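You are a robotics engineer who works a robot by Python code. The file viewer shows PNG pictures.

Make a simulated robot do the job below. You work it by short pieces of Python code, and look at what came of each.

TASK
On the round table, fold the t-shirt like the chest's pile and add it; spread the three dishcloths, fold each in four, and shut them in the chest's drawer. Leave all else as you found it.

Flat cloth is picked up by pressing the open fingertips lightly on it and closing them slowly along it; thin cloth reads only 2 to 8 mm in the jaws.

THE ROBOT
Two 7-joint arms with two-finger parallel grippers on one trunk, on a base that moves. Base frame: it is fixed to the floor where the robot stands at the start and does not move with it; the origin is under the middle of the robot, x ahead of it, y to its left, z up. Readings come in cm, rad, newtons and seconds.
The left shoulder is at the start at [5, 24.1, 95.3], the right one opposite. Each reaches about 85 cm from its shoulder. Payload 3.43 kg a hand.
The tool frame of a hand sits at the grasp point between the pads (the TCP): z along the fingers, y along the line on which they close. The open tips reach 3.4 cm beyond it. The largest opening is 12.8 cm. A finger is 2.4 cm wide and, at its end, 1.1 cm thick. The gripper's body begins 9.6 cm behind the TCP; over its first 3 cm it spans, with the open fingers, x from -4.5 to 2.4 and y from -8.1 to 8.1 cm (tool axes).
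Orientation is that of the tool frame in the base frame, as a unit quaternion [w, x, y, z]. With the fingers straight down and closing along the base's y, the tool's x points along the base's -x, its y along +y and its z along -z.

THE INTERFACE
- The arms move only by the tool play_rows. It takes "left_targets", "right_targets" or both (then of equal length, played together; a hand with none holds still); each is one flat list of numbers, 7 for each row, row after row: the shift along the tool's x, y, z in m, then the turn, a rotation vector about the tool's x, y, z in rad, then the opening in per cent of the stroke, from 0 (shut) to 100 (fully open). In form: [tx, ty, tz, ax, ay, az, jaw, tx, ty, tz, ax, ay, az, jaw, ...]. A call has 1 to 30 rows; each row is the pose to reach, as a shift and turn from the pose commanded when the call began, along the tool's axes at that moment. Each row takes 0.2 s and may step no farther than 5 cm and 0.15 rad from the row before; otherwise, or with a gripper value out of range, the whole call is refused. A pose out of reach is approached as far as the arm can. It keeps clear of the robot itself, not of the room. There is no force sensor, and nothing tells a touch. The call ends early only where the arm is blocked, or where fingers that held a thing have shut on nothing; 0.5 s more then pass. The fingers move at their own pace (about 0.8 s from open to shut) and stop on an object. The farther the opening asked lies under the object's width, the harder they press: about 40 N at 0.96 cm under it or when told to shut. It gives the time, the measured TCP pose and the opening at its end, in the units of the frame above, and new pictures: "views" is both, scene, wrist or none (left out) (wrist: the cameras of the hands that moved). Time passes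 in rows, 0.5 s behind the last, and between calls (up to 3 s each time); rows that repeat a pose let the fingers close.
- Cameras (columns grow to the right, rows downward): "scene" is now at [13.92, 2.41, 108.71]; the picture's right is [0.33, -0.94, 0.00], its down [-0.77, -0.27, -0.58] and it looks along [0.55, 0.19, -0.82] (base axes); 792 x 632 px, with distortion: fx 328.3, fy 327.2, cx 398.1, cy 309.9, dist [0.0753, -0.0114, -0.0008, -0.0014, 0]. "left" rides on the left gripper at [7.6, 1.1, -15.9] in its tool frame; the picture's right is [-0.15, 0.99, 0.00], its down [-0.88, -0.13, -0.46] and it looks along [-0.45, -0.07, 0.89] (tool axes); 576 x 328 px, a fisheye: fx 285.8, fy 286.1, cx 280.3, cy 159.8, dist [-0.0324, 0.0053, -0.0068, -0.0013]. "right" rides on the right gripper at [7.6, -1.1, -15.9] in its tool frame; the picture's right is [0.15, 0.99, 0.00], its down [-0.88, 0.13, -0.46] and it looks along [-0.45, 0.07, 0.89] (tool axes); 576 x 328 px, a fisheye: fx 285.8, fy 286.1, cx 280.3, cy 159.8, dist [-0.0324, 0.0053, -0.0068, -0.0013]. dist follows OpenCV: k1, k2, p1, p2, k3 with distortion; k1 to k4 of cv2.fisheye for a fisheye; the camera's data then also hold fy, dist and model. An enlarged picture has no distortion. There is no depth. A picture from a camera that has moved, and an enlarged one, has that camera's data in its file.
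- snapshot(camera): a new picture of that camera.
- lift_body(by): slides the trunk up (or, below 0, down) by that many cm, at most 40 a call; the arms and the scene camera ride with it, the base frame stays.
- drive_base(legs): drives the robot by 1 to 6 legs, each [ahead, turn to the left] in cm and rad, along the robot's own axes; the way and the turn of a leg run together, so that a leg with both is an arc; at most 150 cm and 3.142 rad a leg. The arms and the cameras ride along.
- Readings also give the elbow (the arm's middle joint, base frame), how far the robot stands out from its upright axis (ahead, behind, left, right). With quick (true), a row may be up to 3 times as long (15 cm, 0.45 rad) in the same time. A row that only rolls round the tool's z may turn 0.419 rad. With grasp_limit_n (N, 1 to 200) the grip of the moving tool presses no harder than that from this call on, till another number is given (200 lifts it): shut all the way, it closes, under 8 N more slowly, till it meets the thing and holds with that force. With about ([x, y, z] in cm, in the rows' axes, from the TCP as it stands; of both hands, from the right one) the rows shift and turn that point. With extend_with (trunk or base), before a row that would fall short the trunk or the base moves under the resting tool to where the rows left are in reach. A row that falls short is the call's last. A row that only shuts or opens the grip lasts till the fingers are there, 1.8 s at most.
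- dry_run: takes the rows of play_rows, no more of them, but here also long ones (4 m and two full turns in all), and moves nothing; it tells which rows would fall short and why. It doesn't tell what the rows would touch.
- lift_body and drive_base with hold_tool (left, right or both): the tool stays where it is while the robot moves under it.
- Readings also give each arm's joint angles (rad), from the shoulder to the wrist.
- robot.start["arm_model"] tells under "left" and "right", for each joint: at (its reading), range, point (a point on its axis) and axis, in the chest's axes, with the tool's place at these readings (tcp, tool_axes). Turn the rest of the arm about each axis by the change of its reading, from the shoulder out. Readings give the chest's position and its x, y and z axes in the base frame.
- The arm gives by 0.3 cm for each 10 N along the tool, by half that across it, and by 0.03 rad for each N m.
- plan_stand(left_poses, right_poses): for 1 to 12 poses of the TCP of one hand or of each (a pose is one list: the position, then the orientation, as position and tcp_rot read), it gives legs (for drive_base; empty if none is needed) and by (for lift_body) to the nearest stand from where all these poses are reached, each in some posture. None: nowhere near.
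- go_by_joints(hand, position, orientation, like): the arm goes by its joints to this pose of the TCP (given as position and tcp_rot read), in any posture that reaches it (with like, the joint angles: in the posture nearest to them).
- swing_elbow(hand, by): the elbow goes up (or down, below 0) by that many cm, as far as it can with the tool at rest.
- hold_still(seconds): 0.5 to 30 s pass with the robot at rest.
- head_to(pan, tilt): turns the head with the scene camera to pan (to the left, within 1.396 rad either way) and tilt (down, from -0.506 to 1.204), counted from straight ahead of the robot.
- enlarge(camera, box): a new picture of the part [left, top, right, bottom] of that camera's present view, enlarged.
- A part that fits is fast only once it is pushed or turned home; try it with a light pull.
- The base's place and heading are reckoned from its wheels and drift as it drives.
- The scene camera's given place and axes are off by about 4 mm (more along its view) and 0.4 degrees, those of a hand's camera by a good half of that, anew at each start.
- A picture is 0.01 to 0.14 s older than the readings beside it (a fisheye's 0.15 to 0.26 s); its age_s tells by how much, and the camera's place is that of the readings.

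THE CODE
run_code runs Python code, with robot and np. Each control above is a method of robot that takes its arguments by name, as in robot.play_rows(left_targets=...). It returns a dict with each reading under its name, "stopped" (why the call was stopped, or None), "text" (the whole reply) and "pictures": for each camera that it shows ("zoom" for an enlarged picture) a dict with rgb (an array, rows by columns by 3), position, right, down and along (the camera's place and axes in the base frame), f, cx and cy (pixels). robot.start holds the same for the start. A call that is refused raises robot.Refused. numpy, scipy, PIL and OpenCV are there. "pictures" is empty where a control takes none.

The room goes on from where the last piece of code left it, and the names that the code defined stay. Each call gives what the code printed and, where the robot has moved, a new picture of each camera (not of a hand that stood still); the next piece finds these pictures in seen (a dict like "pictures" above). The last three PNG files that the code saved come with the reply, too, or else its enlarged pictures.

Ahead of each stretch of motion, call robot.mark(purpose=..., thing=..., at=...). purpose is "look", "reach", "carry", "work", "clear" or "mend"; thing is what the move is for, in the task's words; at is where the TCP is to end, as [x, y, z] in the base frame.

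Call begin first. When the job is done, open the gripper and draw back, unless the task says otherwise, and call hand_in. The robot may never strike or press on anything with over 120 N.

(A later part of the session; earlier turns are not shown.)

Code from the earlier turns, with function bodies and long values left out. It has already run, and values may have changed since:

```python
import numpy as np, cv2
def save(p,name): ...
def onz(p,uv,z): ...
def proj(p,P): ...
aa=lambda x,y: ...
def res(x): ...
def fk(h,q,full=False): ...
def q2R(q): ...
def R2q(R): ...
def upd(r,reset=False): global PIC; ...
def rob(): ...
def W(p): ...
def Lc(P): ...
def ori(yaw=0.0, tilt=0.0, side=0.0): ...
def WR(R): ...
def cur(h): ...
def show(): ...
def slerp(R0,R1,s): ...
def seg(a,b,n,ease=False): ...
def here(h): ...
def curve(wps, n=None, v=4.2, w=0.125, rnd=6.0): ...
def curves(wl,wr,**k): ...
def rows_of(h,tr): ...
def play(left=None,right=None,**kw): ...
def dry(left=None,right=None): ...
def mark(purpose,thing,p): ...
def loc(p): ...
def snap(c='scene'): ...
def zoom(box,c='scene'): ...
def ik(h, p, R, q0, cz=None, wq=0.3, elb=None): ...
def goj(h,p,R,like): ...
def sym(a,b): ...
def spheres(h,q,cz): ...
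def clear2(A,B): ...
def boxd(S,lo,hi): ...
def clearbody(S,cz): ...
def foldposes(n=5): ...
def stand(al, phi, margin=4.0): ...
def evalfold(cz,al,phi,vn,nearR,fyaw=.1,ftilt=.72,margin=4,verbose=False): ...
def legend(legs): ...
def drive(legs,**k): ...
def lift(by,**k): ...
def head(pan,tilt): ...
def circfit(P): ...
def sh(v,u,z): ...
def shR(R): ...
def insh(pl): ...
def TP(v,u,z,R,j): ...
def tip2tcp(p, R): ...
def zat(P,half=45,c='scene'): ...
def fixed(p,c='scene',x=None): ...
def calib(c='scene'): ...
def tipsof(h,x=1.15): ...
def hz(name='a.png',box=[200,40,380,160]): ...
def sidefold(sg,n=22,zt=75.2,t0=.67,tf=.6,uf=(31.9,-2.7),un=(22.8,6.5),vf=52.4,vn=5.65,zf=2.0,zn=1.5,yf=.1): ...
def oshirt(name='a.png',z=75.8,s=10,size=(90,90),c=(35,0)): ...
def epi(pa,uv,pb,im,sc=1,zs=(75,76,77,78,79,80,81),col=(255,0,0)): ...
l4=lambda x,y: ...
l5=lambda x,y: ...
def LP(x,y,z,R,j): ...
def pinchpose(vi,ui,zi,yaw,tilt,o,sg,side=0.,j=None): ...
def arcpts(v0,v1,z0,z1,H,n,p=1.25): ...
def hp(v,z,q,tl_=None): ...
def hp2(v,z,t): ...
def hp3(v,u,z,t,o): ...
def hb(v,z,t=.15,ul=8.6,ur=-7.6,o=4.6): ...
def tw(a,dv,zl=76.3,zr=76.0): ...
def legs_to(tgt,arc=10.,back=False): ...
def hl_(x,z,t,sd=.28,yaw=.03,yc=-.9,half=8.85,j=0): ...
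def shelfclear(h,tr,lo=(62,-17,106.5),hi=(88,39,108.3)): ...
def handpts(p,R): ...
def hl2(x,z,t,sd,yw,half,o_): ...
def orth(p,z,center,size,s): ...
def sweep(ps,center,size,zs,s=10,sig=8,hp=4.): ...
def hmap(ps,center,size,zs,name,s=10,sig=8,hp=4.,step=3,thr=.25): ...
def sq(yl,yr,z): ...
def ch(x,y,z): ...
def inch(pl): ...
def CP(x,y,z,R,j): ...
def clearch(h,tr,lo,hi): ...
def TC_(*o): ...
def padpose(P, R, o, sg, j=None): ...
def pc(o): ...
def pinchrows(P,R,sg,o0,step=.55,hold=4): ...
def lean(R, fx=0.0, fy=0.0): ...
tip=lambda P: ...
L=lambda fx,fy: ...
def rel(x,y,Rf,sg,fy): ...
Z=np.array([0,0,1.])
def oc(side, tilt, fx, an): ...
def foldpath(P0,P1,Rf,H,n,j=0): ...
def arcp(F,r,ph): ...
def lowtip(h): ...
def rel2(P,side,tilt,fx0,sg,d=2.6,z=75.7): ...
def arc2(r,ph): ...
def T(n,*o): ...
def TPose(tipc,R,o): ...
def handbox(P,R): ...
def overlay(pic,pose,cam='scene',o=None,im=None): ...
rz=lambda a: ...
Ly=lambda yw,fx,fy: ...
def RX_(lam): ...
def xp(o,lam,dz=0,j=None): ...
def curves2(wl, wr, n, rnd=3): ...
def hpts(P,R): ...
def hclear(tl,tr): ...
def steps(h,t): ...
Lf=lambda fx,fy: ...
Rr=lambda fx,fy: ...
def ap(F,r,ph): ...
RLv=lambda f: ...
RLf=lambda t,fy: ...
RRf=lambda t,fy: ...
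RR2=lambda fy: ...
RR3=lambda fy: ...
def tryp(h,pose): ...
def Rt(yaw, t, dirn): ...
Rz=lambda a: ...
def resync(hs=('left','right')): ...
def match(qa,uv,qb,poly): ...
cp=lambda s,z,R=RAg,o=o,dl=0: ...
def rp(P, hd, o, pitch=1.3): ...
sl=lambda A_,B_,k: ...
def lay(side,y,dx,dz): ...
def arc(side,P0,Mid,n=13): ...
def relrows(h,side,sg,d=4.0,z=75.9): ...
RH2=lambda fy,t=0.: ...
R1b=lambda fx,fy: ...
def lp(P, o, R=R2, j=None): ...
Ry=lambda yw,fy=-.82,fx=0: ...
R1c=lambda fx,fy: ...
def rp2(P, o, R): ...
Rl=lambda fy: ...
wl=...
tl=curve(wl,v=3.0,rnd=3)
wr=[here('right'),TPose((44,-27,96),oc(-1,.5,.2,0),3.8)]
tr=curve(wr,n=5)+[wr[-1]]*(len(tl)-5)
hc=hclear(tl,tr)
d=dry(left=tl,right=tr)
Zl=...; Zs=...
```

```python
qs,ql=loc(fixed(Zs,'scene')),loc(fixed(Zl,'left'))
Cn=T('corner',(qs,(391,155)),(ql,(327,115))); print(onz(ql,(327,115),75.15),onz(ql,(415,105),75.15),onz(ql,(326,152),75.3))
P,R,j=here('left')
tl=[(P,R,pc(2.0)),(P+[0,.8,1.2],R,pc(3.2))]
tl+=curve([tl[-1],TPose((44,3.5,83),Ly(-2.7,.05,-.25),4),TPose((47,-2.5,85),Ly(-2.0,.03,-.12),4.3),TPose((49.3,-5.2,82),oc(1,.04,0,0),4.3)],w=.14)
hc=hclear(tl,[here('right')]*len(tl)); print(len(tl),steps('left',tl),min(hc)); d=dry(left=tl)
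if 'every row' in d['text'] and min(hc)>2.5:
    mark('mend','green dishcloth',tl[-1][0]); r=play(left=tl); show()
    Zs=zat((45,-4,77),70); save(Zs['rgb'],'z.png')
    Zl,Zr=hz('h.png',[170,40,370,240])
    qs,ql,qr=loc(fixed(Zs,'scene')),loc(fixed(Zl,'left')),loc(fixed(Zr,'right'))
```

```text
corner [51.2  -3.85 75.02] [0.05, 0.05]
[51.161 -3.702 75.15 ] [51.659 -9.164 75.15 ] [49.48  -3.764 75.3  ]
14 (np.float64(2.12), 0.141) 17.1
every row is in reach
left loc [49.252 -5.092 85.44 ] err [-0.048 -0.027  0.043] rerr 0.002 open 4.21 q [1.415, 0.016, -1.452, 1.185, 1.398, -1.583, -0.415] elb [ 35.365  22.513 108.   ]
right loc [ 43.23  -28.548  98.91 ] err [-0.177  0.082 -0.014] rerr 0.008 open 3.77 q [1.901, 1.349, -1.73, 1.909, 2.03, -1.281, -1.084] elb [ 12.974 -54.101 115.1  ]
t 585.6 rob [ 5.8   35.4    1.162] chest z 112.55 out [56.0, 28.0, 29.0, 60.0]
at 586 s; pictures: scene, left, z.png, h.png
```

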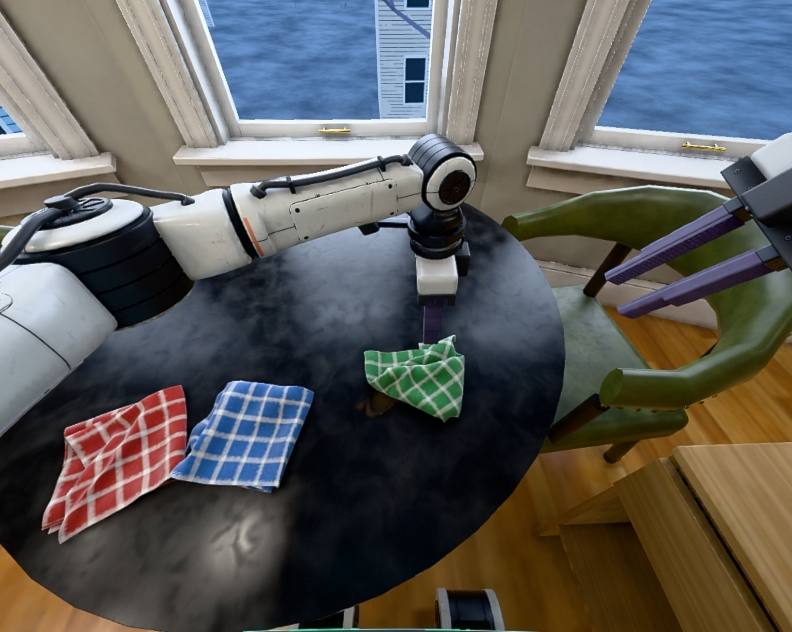

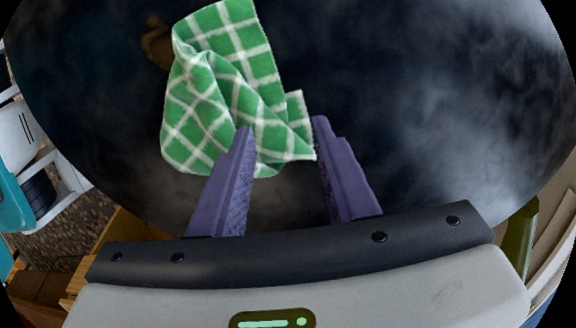

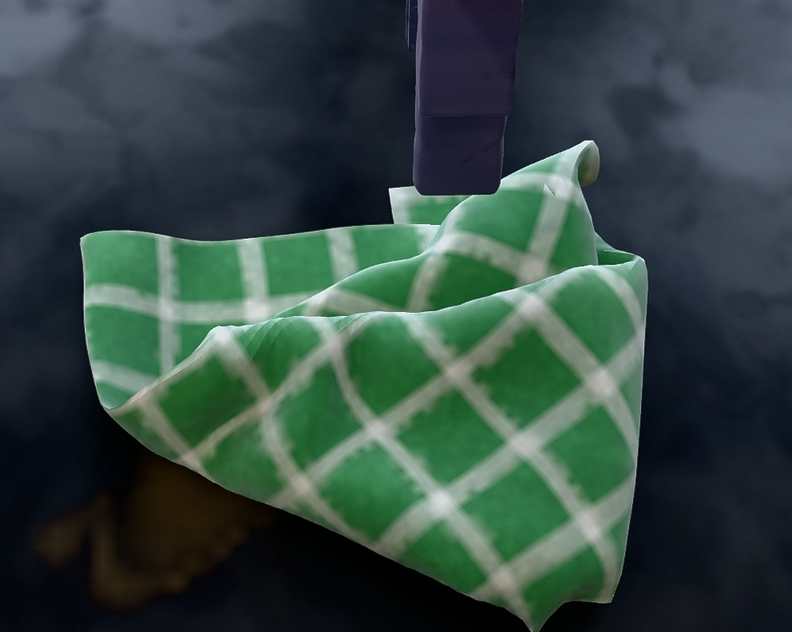

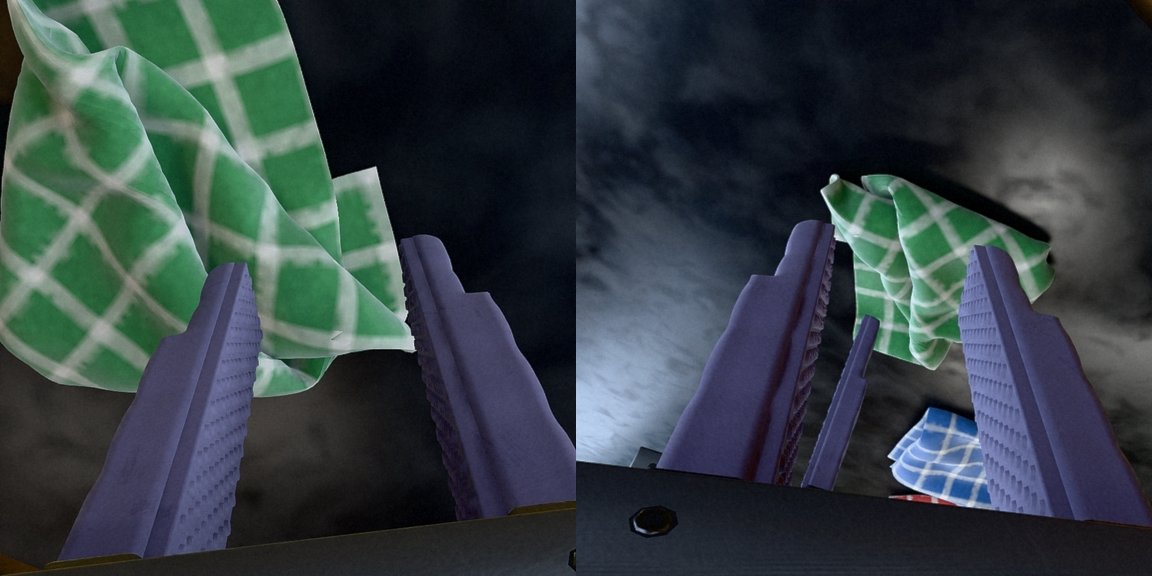

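```python
print(onz(ql,(376,167),75.15).round(2),onz(ql,(402,280),75.15).round(2),onz(ql,(333,180),75.3).round(2),onz(ql,(340,255),75.3).round(2))
Rd=oc(1,0.02,0.06,0.08); Pd=np.array([50.85,-4.9,74.95])
tl=[padpose(Pd+Z*3.8+[-1,0,0],oc(1,.03,.03,.04),4.3,-1),padpose(Pd+Z*1.3,Rd,4.3,-1),padpose(Pd,Rd,4.3,-1)]+[padpose(Pd+np.array([3.8,1.6,0])*k,Rd,4.3,-1) for k in (.3,.65,1)]+[padpose(Pd+[3.8,1.6,1.5],Rd,4.3,-1),padpose(Pd+[2,1.3,3.5],Rd,4.3,-1)]
print(steps('left',tl)); d=dry(left=tl)
if 'every row' in d['text']:
    mark('mend','green dishcloth',tl[-1][0]); r=play(left=tl); show()
    Zs=zat((49,-4,77),60); save(Zs['rgb'],'z.png')
    Zl,Zr=hz('h.png',[170,40,370,240])
    qs,ql,qr=loc(fixed(Zs,'scene')),loc(fixed(Zl,'left')),loc(fixed(Zr,'right'))
```

```text
[51.26 -3.87 75.15] [51.75 -8.33 75.15] [49.69 -4.06 75.3 ] [49.55 -6.91 75.3 ]
(np.float64(4.09), 0.051)
every row is in reach
left loc [54.845 -3.486 82.04 ] err [0.052 0.043 0.045] rerr 0.004 open 4.21 q [1.393, -0.038, -1.499, 0.948, 1.337, -1.478, -0.504] elb [ 35.132  20.788 107.2  ]
right loc [ 43.226 -28.539  98.91 ] err [-0.177  0.082 -0.014] rerr 0.008 open 3.77 q [1.901, 1.349, -1.73, 1.909, 2.03, -1.281, -1.084] elb [ 12.97  -54.091 115.1  ]
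t 587.8 rob [ 5.81  35.4    1.162] chest z 112.53 out [61.0, 28.0, 29.0, 60.0]
at 588 s; pictures: scene, left, z.png, h.png
```

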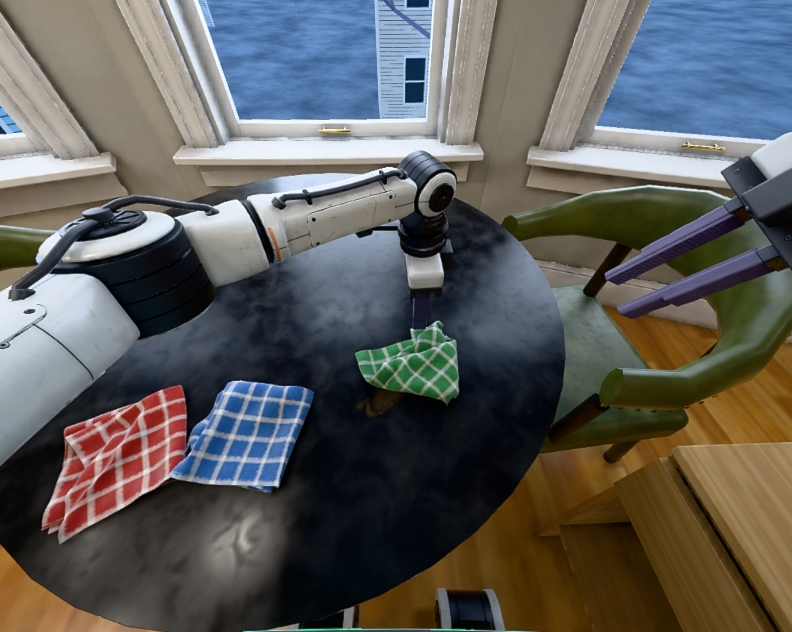

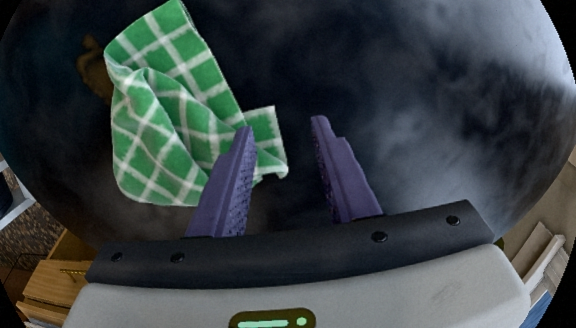

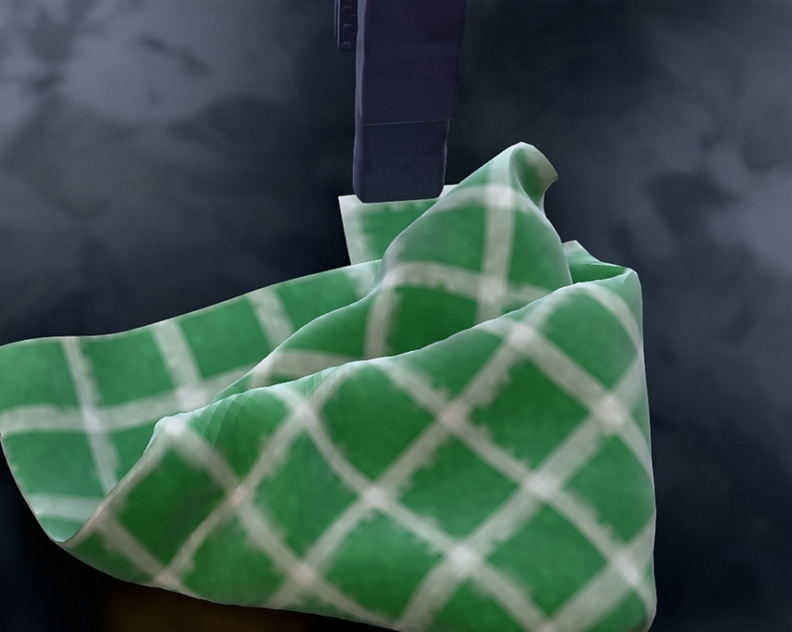

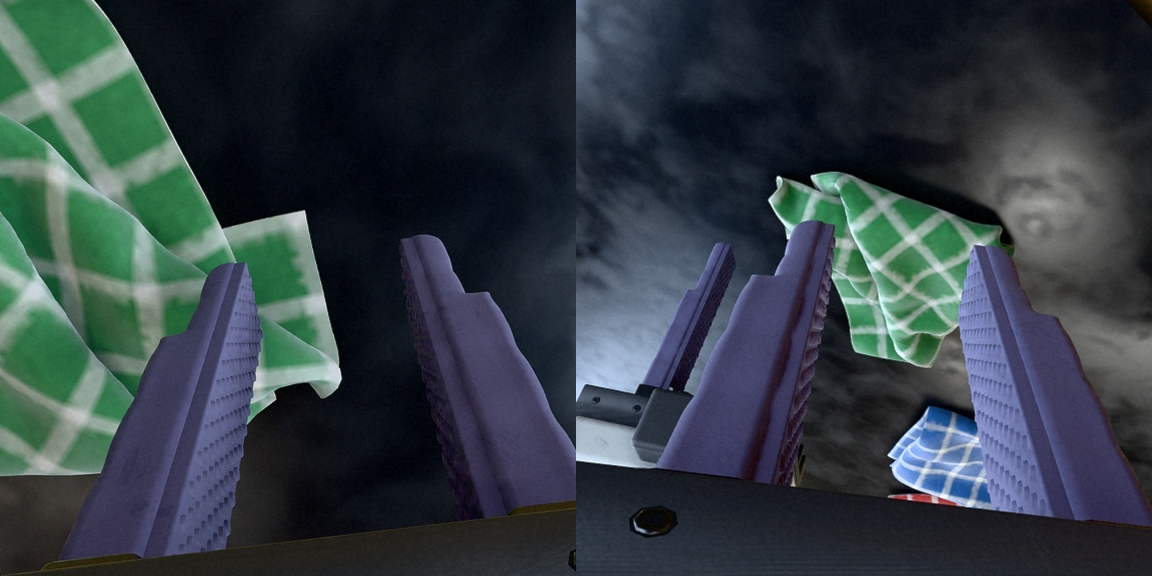

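```python
C0=onz(ql,(305,211),75.15); C1=onz(ql,(333,335),75.15); C2=onz(ql,(224,228),75.15); print(C0,C1,C2)
ud=(C1-C0)/np.linalg.norm(C1-C0); an=np.arctan2(ud[0],-ud[1]); print(an)
nA=np.array([-np.cos(an),-np.sin(an),0]); RA=oc(1,0.02,0.03,an)
PA=np.array([C0[0],C0[1],74.93])+1.15*ud+3.0*nA
tl=[padpose(PA+Z*2.2-nA*1.3,RA,4.2,-1),padpose(PA+Z*.9-nA*.8,RA,4.2,-1),padpose(PA+Z*.55,RA,4.2,-1),padpose(PA,RA,4.2,-1)]+pinchrows(PA,RA,-1,4.2)
print(steps('left',tl)); d=dry(left=tl); save(overlay(Zl,tl[3],'left'),'a.png')
```

```text
[54.669 -2.272 75.15 ] [55.282 -6.726 75.15 ] [52.07  -2.595 75.15 ]
0.13684697559737868
(np.float64(1.42), 0.064)
every row is in reach
at 588 s; pictures: scene, a.png
```

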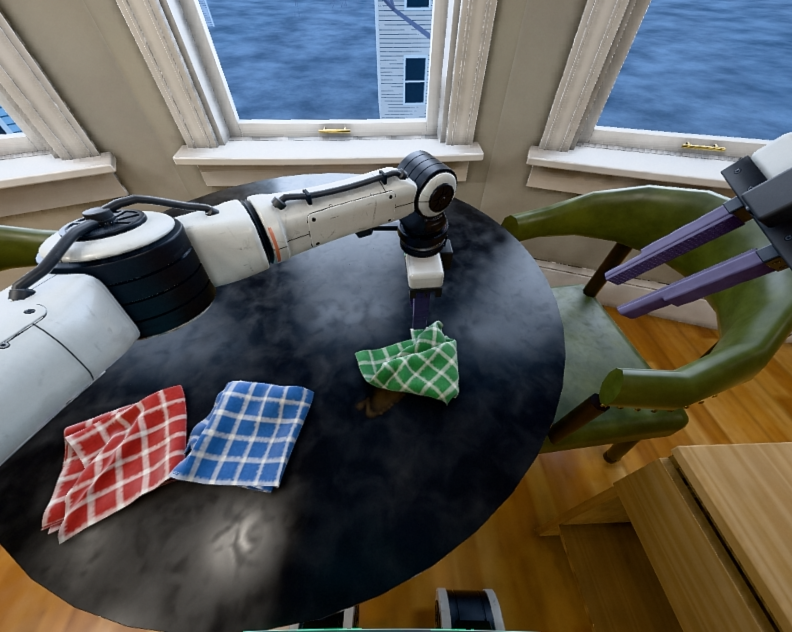

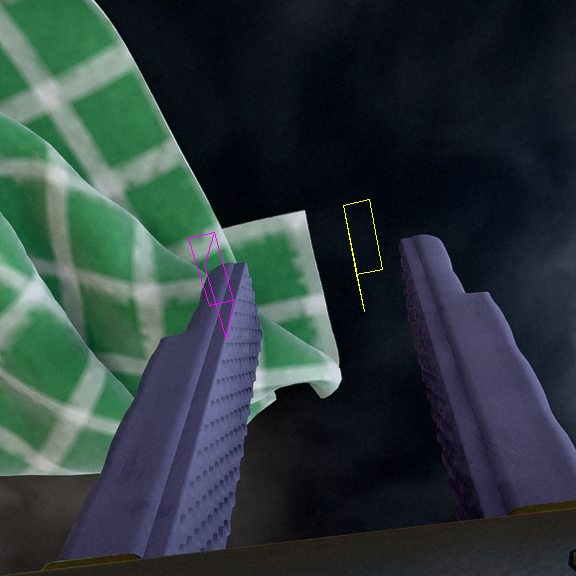

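```python
PA=np.array([C0[0],C0[1],74.93])+1.0*ud+2.9*nA
tl=[padpose(PA+Z*2.6-nA*.4,RA,4.2,-1),padpose(PA+Z*1.0-nA*.15,RA,4.2,-1),padpose(PA,RA,4.2,-1)]+pinchrows(PA,RA,-1,4.2)
print(steps('left',tl)); d=dry(left=tl)
if 'every row' in d['text']:
    mark('reach','green dishcloth',tl[-1][0]); r=play(left=tl); show()
    Zs=zat((51,-4,77),45); save(Zs['rgb'],'z.png')
    Zl=zoom([220,70,340,190],'left'); save(Zl['rgb'],'a.png')
```

```text
(np.float64(1.62), 0.064)
every row is in reach
left loc [52.105 -3.801 78.91 ] err [ 0.162 -0.058  0.556] rerr 0.006 open 0.16 q [1.323, -0.01, -1.508, 1.037, 1.304, -1.464, -0.38] elb [ 34.738  21.696 105.   ]
right loc [ 43.182 -28.537  98.93 ] err [-0.226  0.094  0.006] rerr 0.005 open 3.77 q [1.901, 1.349, -1.73, 1.909, 2.03, -1.281, -1.084] elb [ 12.974 -54.101 115.1  ]
t 590.5 rob [ 5.8   35.4    1.162] chest z 112.53 out [59.0, 28.0, 29.0, 60.0]
at 591 s; pictures: scene, left, z.png, a.png
```

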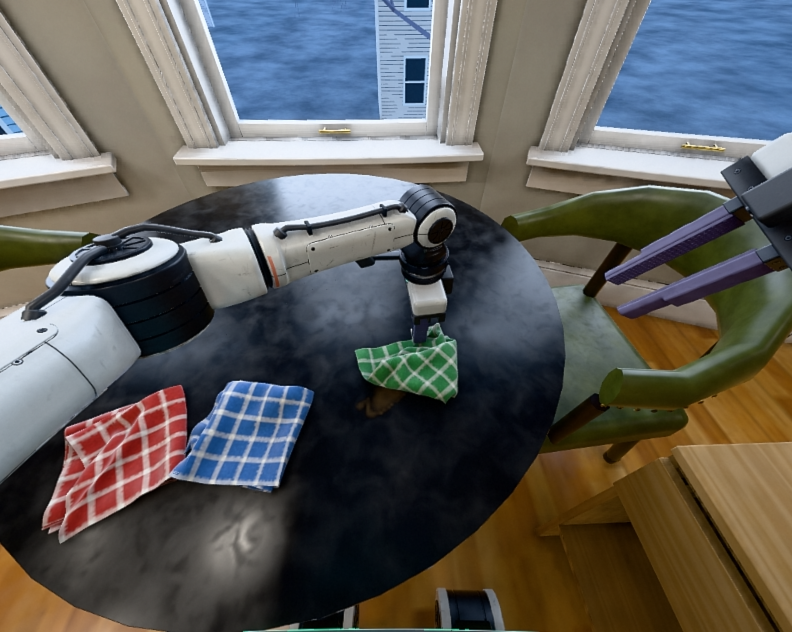

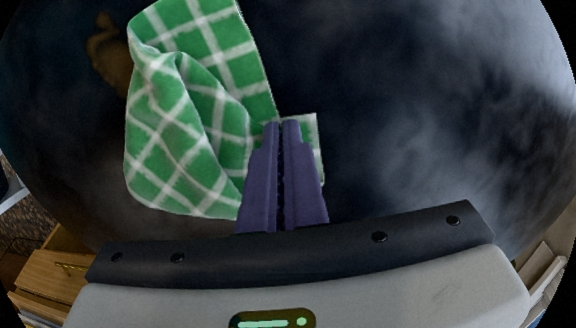

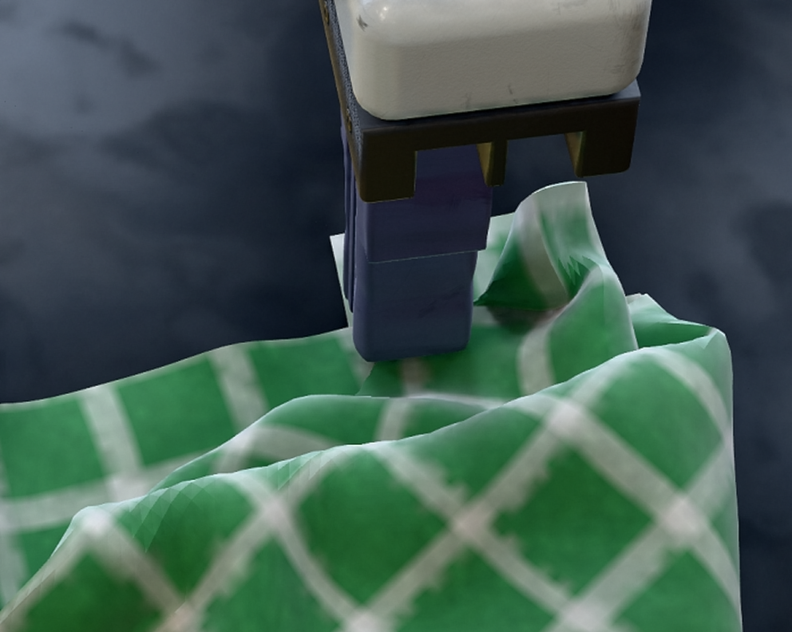

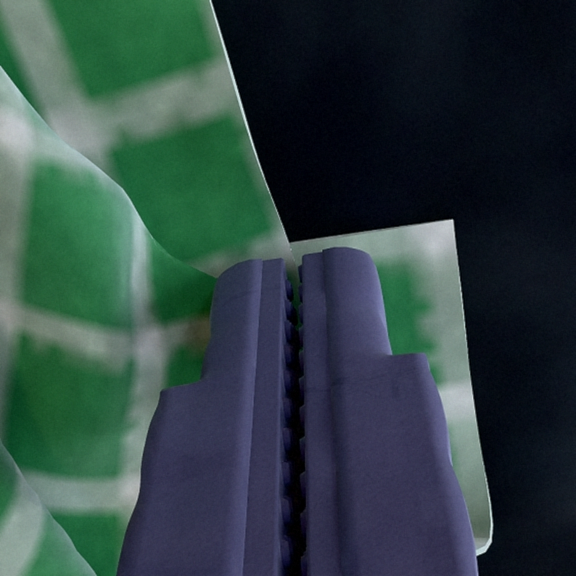

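```python
t0=tip(here('left')); R=here('left')[1]
tl=curve([here('left'),TPose(t0+[-.3,0,2.5],R,0),TPose(t0+[-3,1.5,6],oc(1,.15,.1,.1),0),TPose(t0+[-7,3,7],oc(1,.25,.15,.1),0)],v=2.5,rnd=2)
d=dry(left=tl)
if 'every row' in d['text']:
    mark('mend','green dishcloth',tl[-1][0]); r=play(left=tl); show()
    Zs=zat((47,-3,77),70); save(Zs['rgb'],'z.png')
    Zl,Zr=hz('h.png',[170,40,400,240])
    qs,ql,qr=loc(fixed(Zs,'scene')),loc(fixed(Zl,'left')),loc(fixed(Zr,'right'))
```

```text
every row is in reach
left loc [44.46   0.058 85.3  ] err [-0.018  0.067  0.087] rerr 0.006 open 0.16 q [1.332, 0.415, -1.443, 1.827, 1.236, -1.389, -0.091] elb [ 33.029  34.698 105.8  ]
right loc [ 43.225 -28.561  98.9  ] err [-0.178  0.06  -0.024] rerr 0.008 open 3.77 q [1.902, 1.349, -1.73, 1.909, 2.03, -1.283, -1.084] elb [ 12.97  -54.091 114.99 ]
t 595.5 rob [ 5.81  35.4    1.162] chest z 112.5 out [50.0, 28.0, 40.0, 60.0]
at 596 s; pictures: scene, left, z.png, h.png
```

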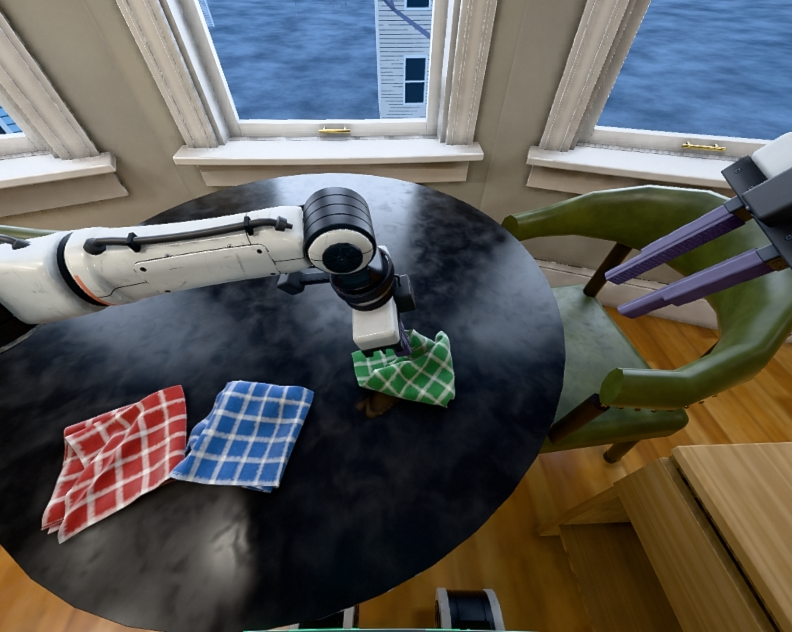

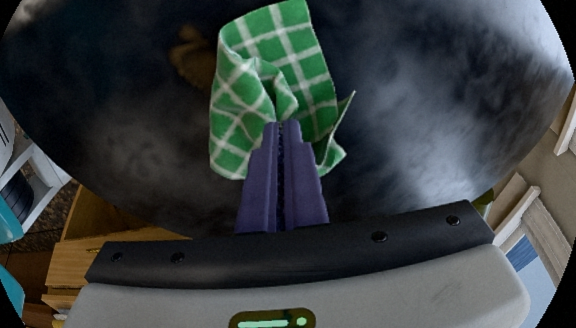

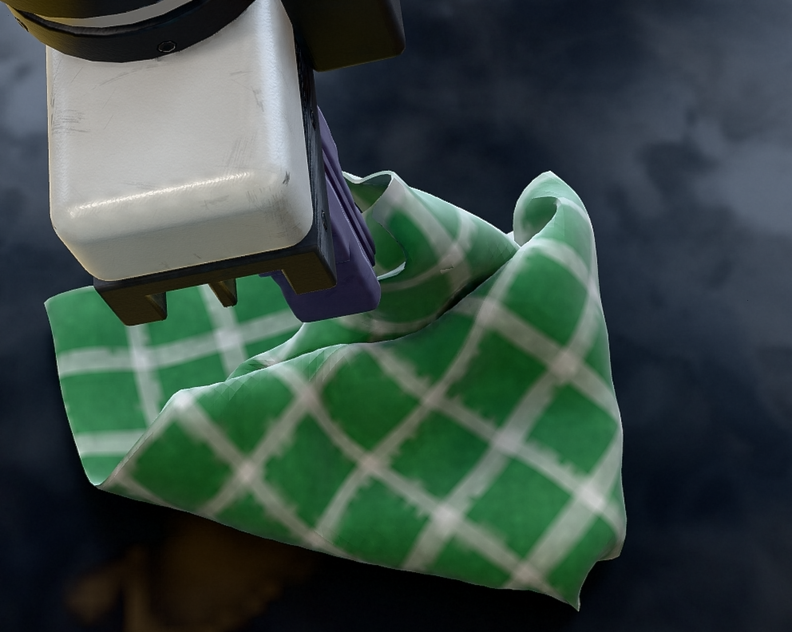

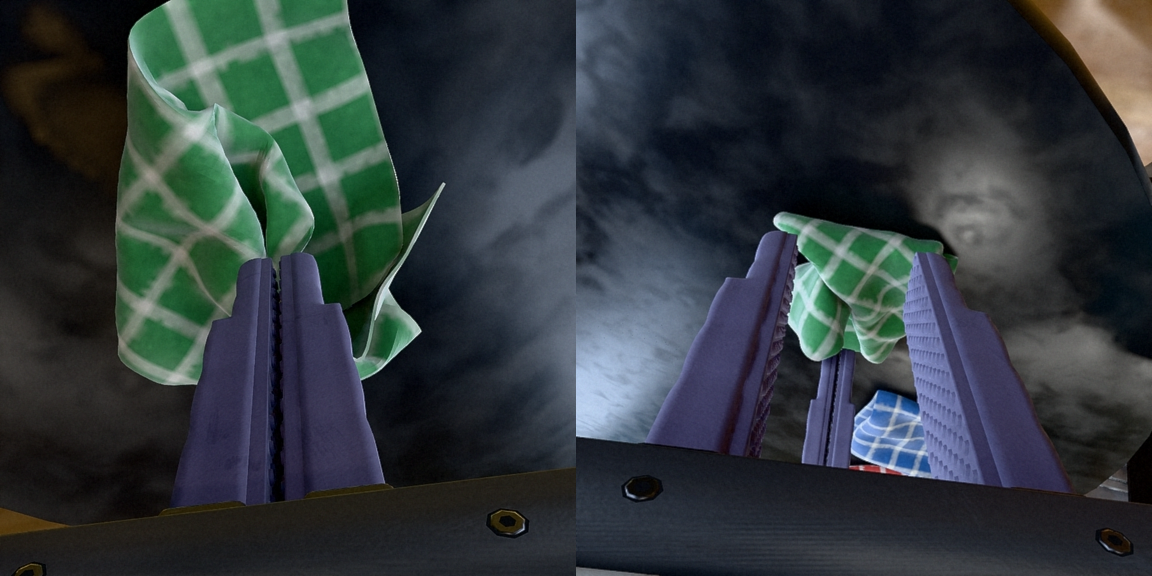

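```python
import inspect
show()
print(tip(here('left')).round(2), tip(here('right')).round(2))
ps=snap('scene'); pl=snap('left'); pr=snap('right')
save(ps['rgb'],'a.png'); save(np.hstack([pl['rgb'],pr['rgb']]),'b.png')
Zs=zat((47,-2,78),60); save(Zs['rgb'],'c.png')
print(Zs['rgb'].shape)
```

```text
left loc [44.46   0.058 85.3  ] err [-0.018  0.067  0.087] rerr 0.006 open 0.16 q [1.332, 0.415, -1.443, 1.827, 1.236, -1.389, -0.091] elb [ 33.029  34.698 105.8  ]
right loc [ 43.225 -28.561  98.9  ] err [-0.178  0.06  -0.024] rerr 0.008 open 3.77 q [1.902, 1.349, -1.73, 1.909, 2.03, -1.283, -1.084] elb [ 12.97  -54.091 114.99 ]
t 595.5 rob [ 5.81  35.4    1.162] chest z 112.5 out [50.0, 28.0, 40.0, 60.0]
[45.05 -0.8  81.96] [ 44.   -26.99  96.  ]
(632, 792, 3)
at 600 s; pictures: a.png, b.png, c.png
```

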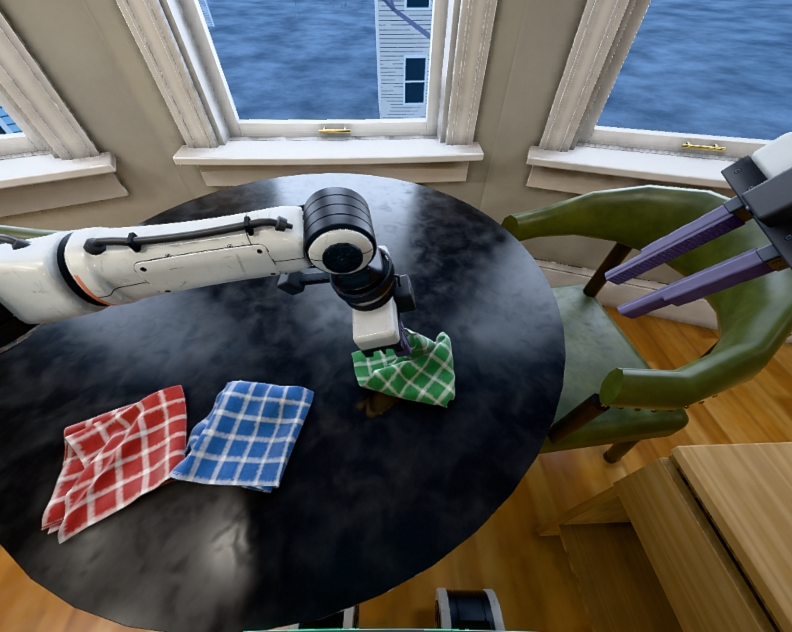

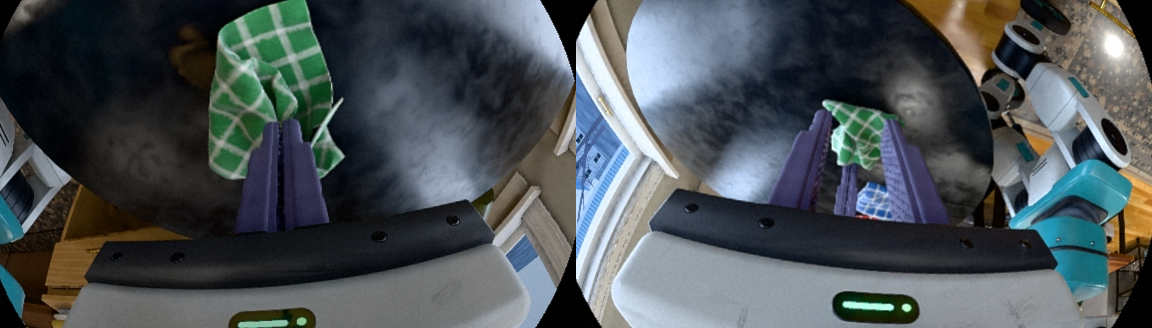

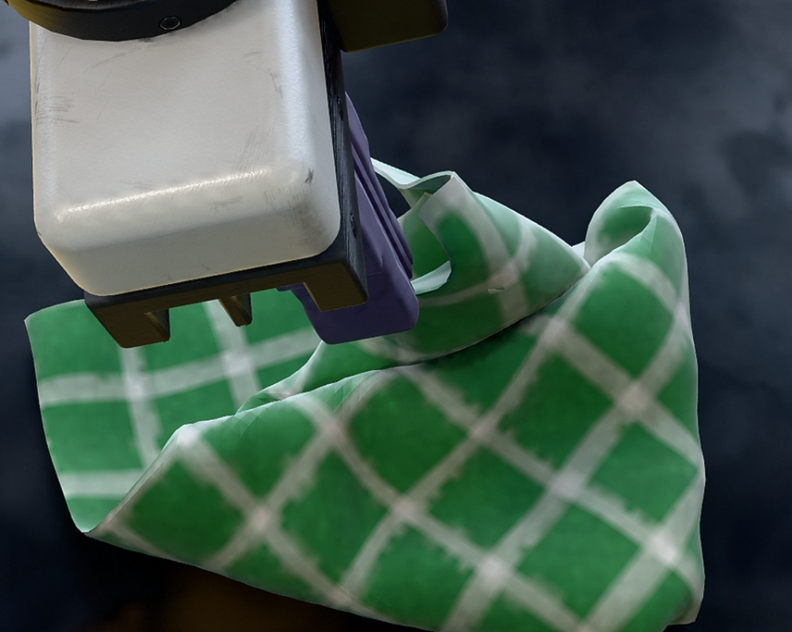

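```python
Zl=zoom([160,0,440,190],'left'); Zr=zoom([215,75,355,190],'right'); Zs=zat((47,-2,78),75)
ql=loc(fixed(Zl,'left')); qr=loc(fixed(Zr,'right')); qs=loc(fixed(Zs,'scene'))
up=lambda im,k=2: cv2.resize(np.asarray(im).astype(np.uint8),None,fx=k,fy=k,interpolation=cv2.INTER_CUBIC)
save(up(Zl['rgb']),'a.png'); save(up(Zr['rgb']),'b.png'); save(Zs['rgb'],'c.png')
print(Zl['rgb'].shape,Zr['rgb'].shape)
for q in (ql,qr,qs): print({k:np.round(q[k],2) for k in ('position','right','down','along')})
```

```text
(576, 576, 3) (576, 576, 3)
{'position': array([42.24, 11.29, 98.46]), 'right': array([ 0.98, -0.04,  0.19]), 'down': array([-0.15, -0.76,  0.63]), 'along': array([ 0.11, -0.65, -0.75])}
{'position': array([ 42.25, -42.62, 109.19]), 'right': array([-0.96, -0.12, -0.26]), 'down': array([-0.29,  0.55,  0.78]), 'along': array([ 0.05,  0.82, -0.56])}
{'position': array([ 15.03,   0.04, 126.13]), 'right': array([ 0.01, -1.  ,  0.  ]), 'down': array([-0.75, -0.01, -0.66]), 'along': array([ 0.66,  0.  , -0.75])}
at 603 s; pictures: a.png, b.png, c.png
```

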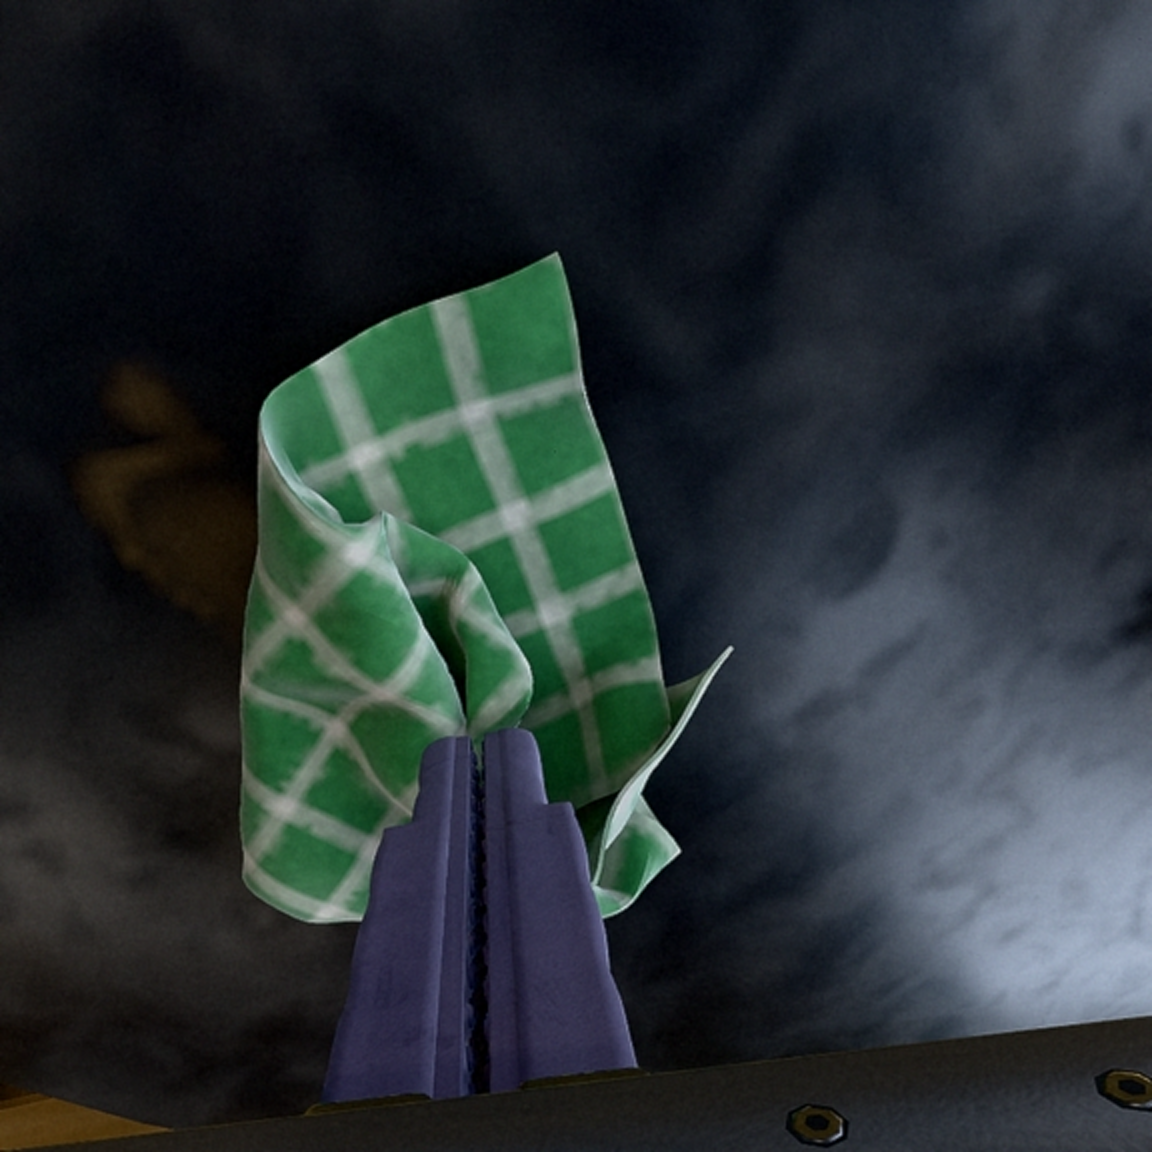

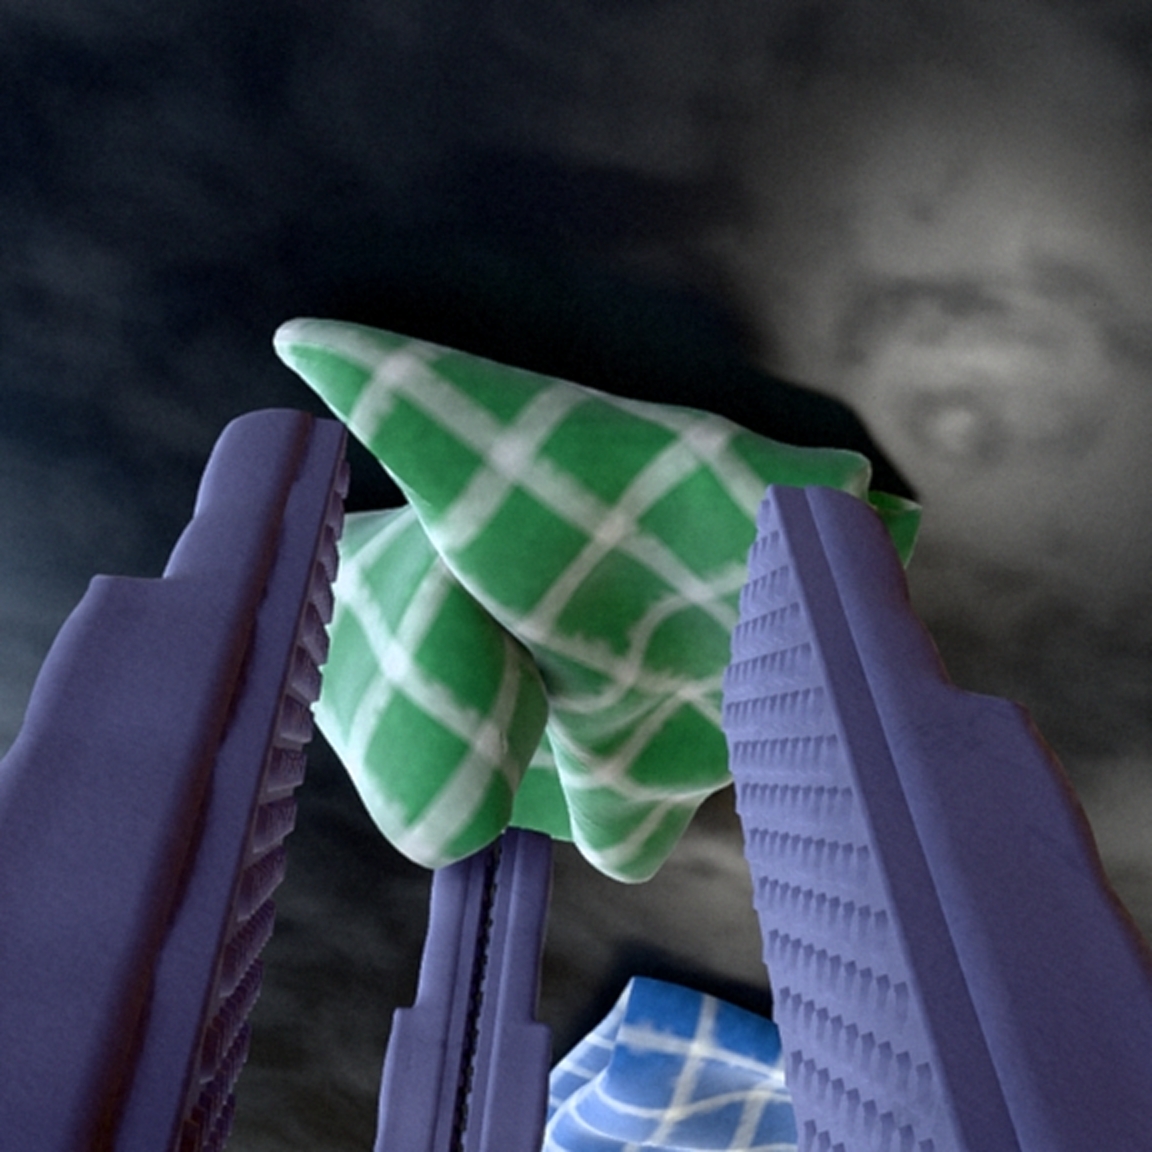

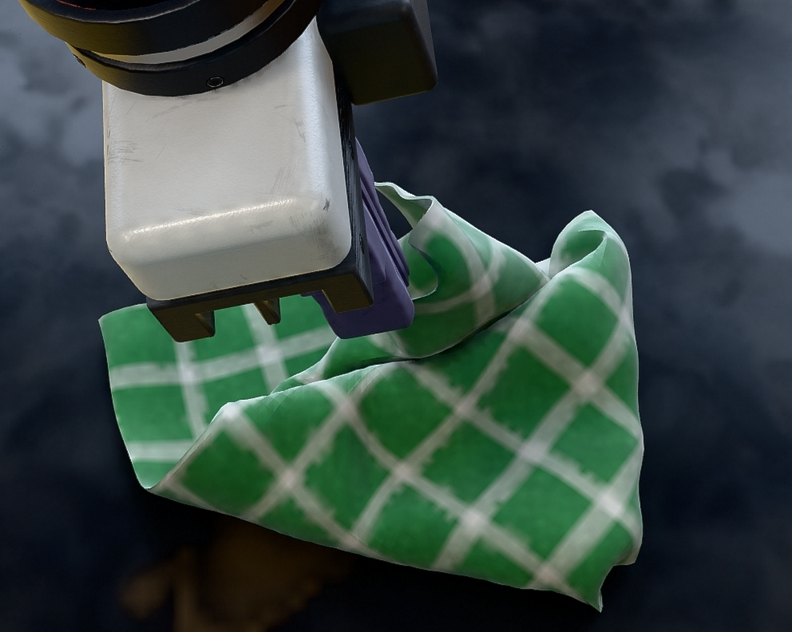

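```python
G=T('G',(ql,(366,324)),(qr,(156,354)))
H8=T('hem8',(qs,(435,198)),(qr,(215,433)))
X8=T('x8',(qs,(487,285)),(qr,(245,373)))
X9=T('x9',(qs,(518,255)),(qr,(197,332)))
F=T('F',(qs,(100,318)),(ql,(278.5,126)))
A1=T('A1',(qs,(108,378)),(ql,(225,148)))
A2=T('A2',(qs,(130,455)),(ql,(165,177)))
A4=T('A4',(qs,(225,405)),(ql,(192,257)))
for z in (77,78,79,80,81,82): print(z,onz(ql,(366,324),z).round(1), proj(qr,onz(ql,(366,324),z)).round(0)*2, proj(qs,onz(ql,(366,324),z)).round(0))
for P in (H8,X8,X9): print(proj(ql,P).round(0)*2)
for uv in [(278.5,126),(225,148),(165,177),(291,193),(303,237),(320,290),(330,335)]: print(uv,onz(ql,uv,75.15).round(1))
```

```text
G [51.07  0.36 79.3 ] [0.72, 0.72]
hem8 [46.49 -2.78 84.53] [0.4, 0.4]
x8 [45.67 -4.36 81.89] [0.03, 0.03]
x9 [47.81 -5.41 81.07] [0.37, 0.37]
F [48.11  8.4  76.19] [0.01, 0.01]
A1 [45.73  7.83 76.27] [0.06, 0.06]
A2 [43.07  6.89 75.9 ] [0.07, 0.07]
A4 [43.81  3.86 77.68] [0.05, 0.05]
77 [53. -1. 77.] [236. 580.] [375. 192.]
78 [52.5 -0.5 78. ] [242. 632.] [359. 186.]
79 [52.   0.1 79. ] [248. 684.] [343. 179.]
80 [51.5  0.7 80. ] [254. 736.] [326. 173.]
81 [51.   1.3 81. ] [260. 788.] [308. 166.]
82 [50.5  1.8 82. ] [266. 842.] [290. 158.]
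[574. 916.]
[514. 894.]
[586. 890.]
(278.5, 126) [48.4  8.3 75.2]
(225, 148) [45.9  7.6 75.2]
(165, 177) [43.1  6.7 75.2]
(291, 193) [49.   5.5 75.2]
(303, 237) [49.7  3.4 75.2]
(320, 290) [50.9  0.4 75.2]
(330, 335) [51.7 -2.5 75.2]
at 603 s; pictures: none, as the robot has not moved
```

```python
Z2=zoom([295,85,365,180],'left'); q2=loc(fixed(Z2,'left')); save(up(Z2['rgb']),'a.png')
Z3=zat((50,-4,79),32); q3=loc(fixed(Z3,'scene')); save(Z3['rgb'],'b.png')
```

```text
at 603 s; pictures: a.png, b.png
```

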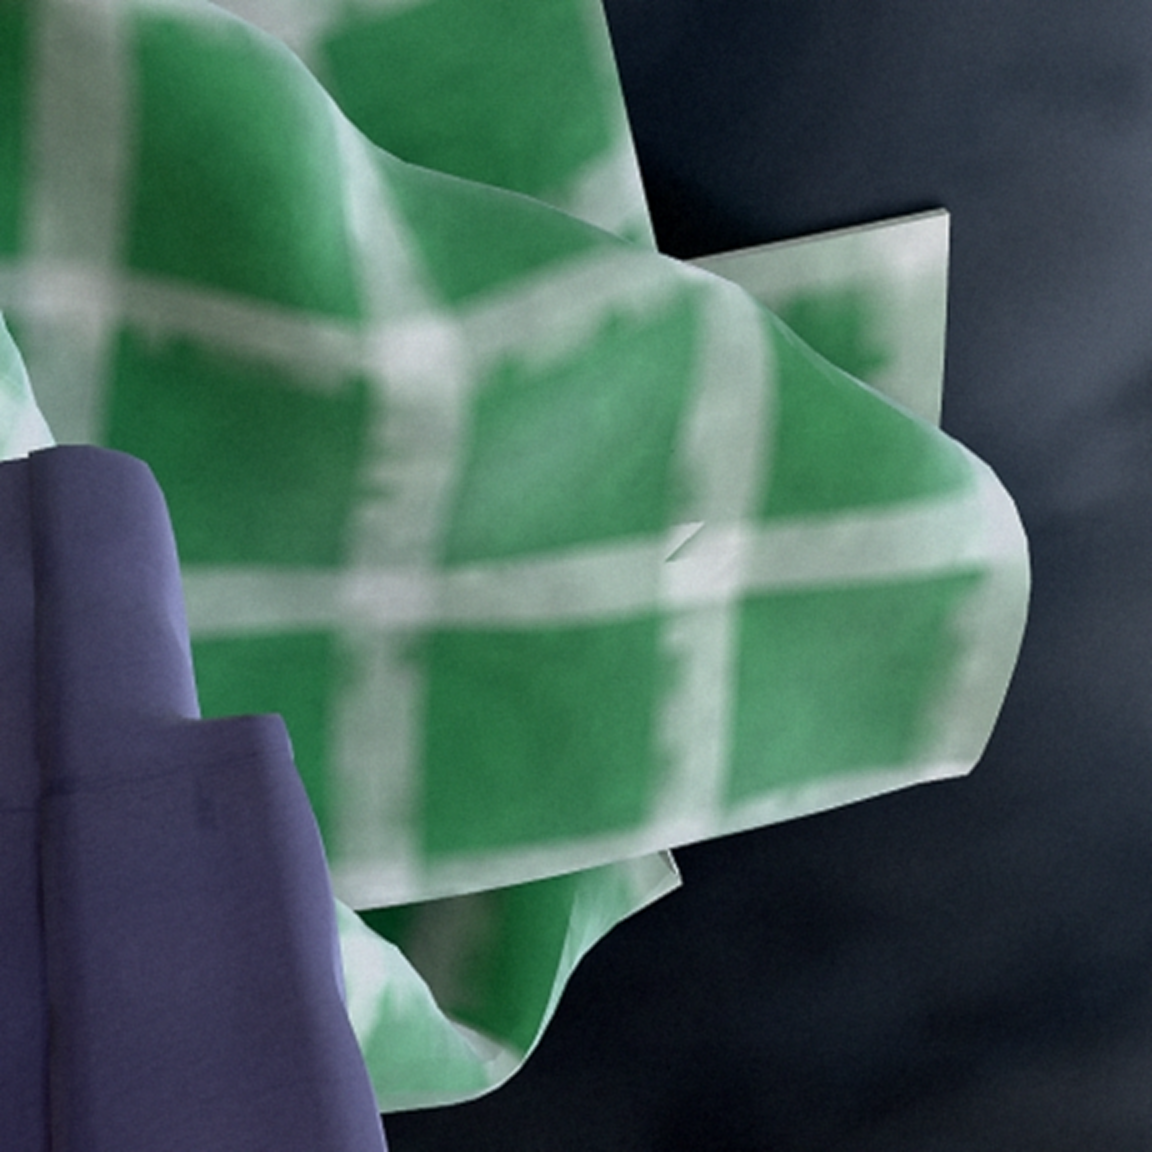

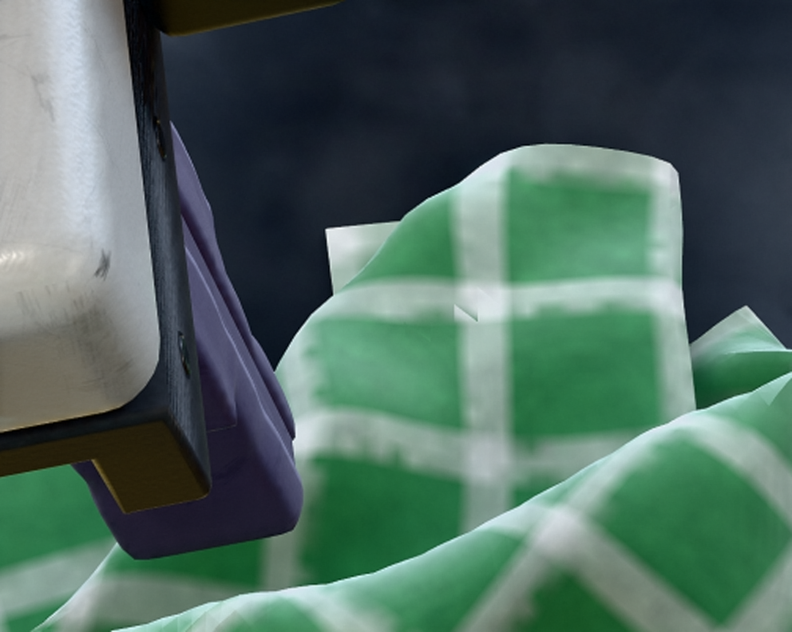

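```python
def V(P=(47,-2,77),half=80,bl=[160,0,440,190],br=[215,75,355,190]):
    global Zl,Zr,Zs,ql,qr,qs
    Zl=zoom(bl,'left'); Zr=zoom(br,'right'); Zs=zat(P,half)
    ql=loc(fixed(Zl,'left')); qr=loc(fixed(Zr,'right')); qs=loc(fixed(Zs,'scene'))
    save(up(Zl['rgb']),'a.png'); save(up(Zr['rgb']),'b.png'); save(Zs['rgb'],'c.png')
V(); show()
```

```text
left loc [44.46   0.058 85.3  ] err [-0.018  0.067  0.087] rerr 0.006 open 0.16 q [1.332, 0.415, -1.443, 1.827, 1.236, -1.389, -0.091] elb [ 33.029  34.698 105.8  ]
right loc [ 43.225 -28.561  98.9  ] err [-0.178  0.06  -0.024] rerr 0.008 open 3.77 q [1.902, 1.349, -1.73, 1.909, 2.03, -1.283, -1.084] elb [ 12.97  -54.091 114.99 ]
t 595.5 rob [ 5.81  35.4    1.162] chest z 112.5 out [50.0, 28.0, 40.0, 60.0]
at 603 s; pictures: a.png, b.png, c.png
```

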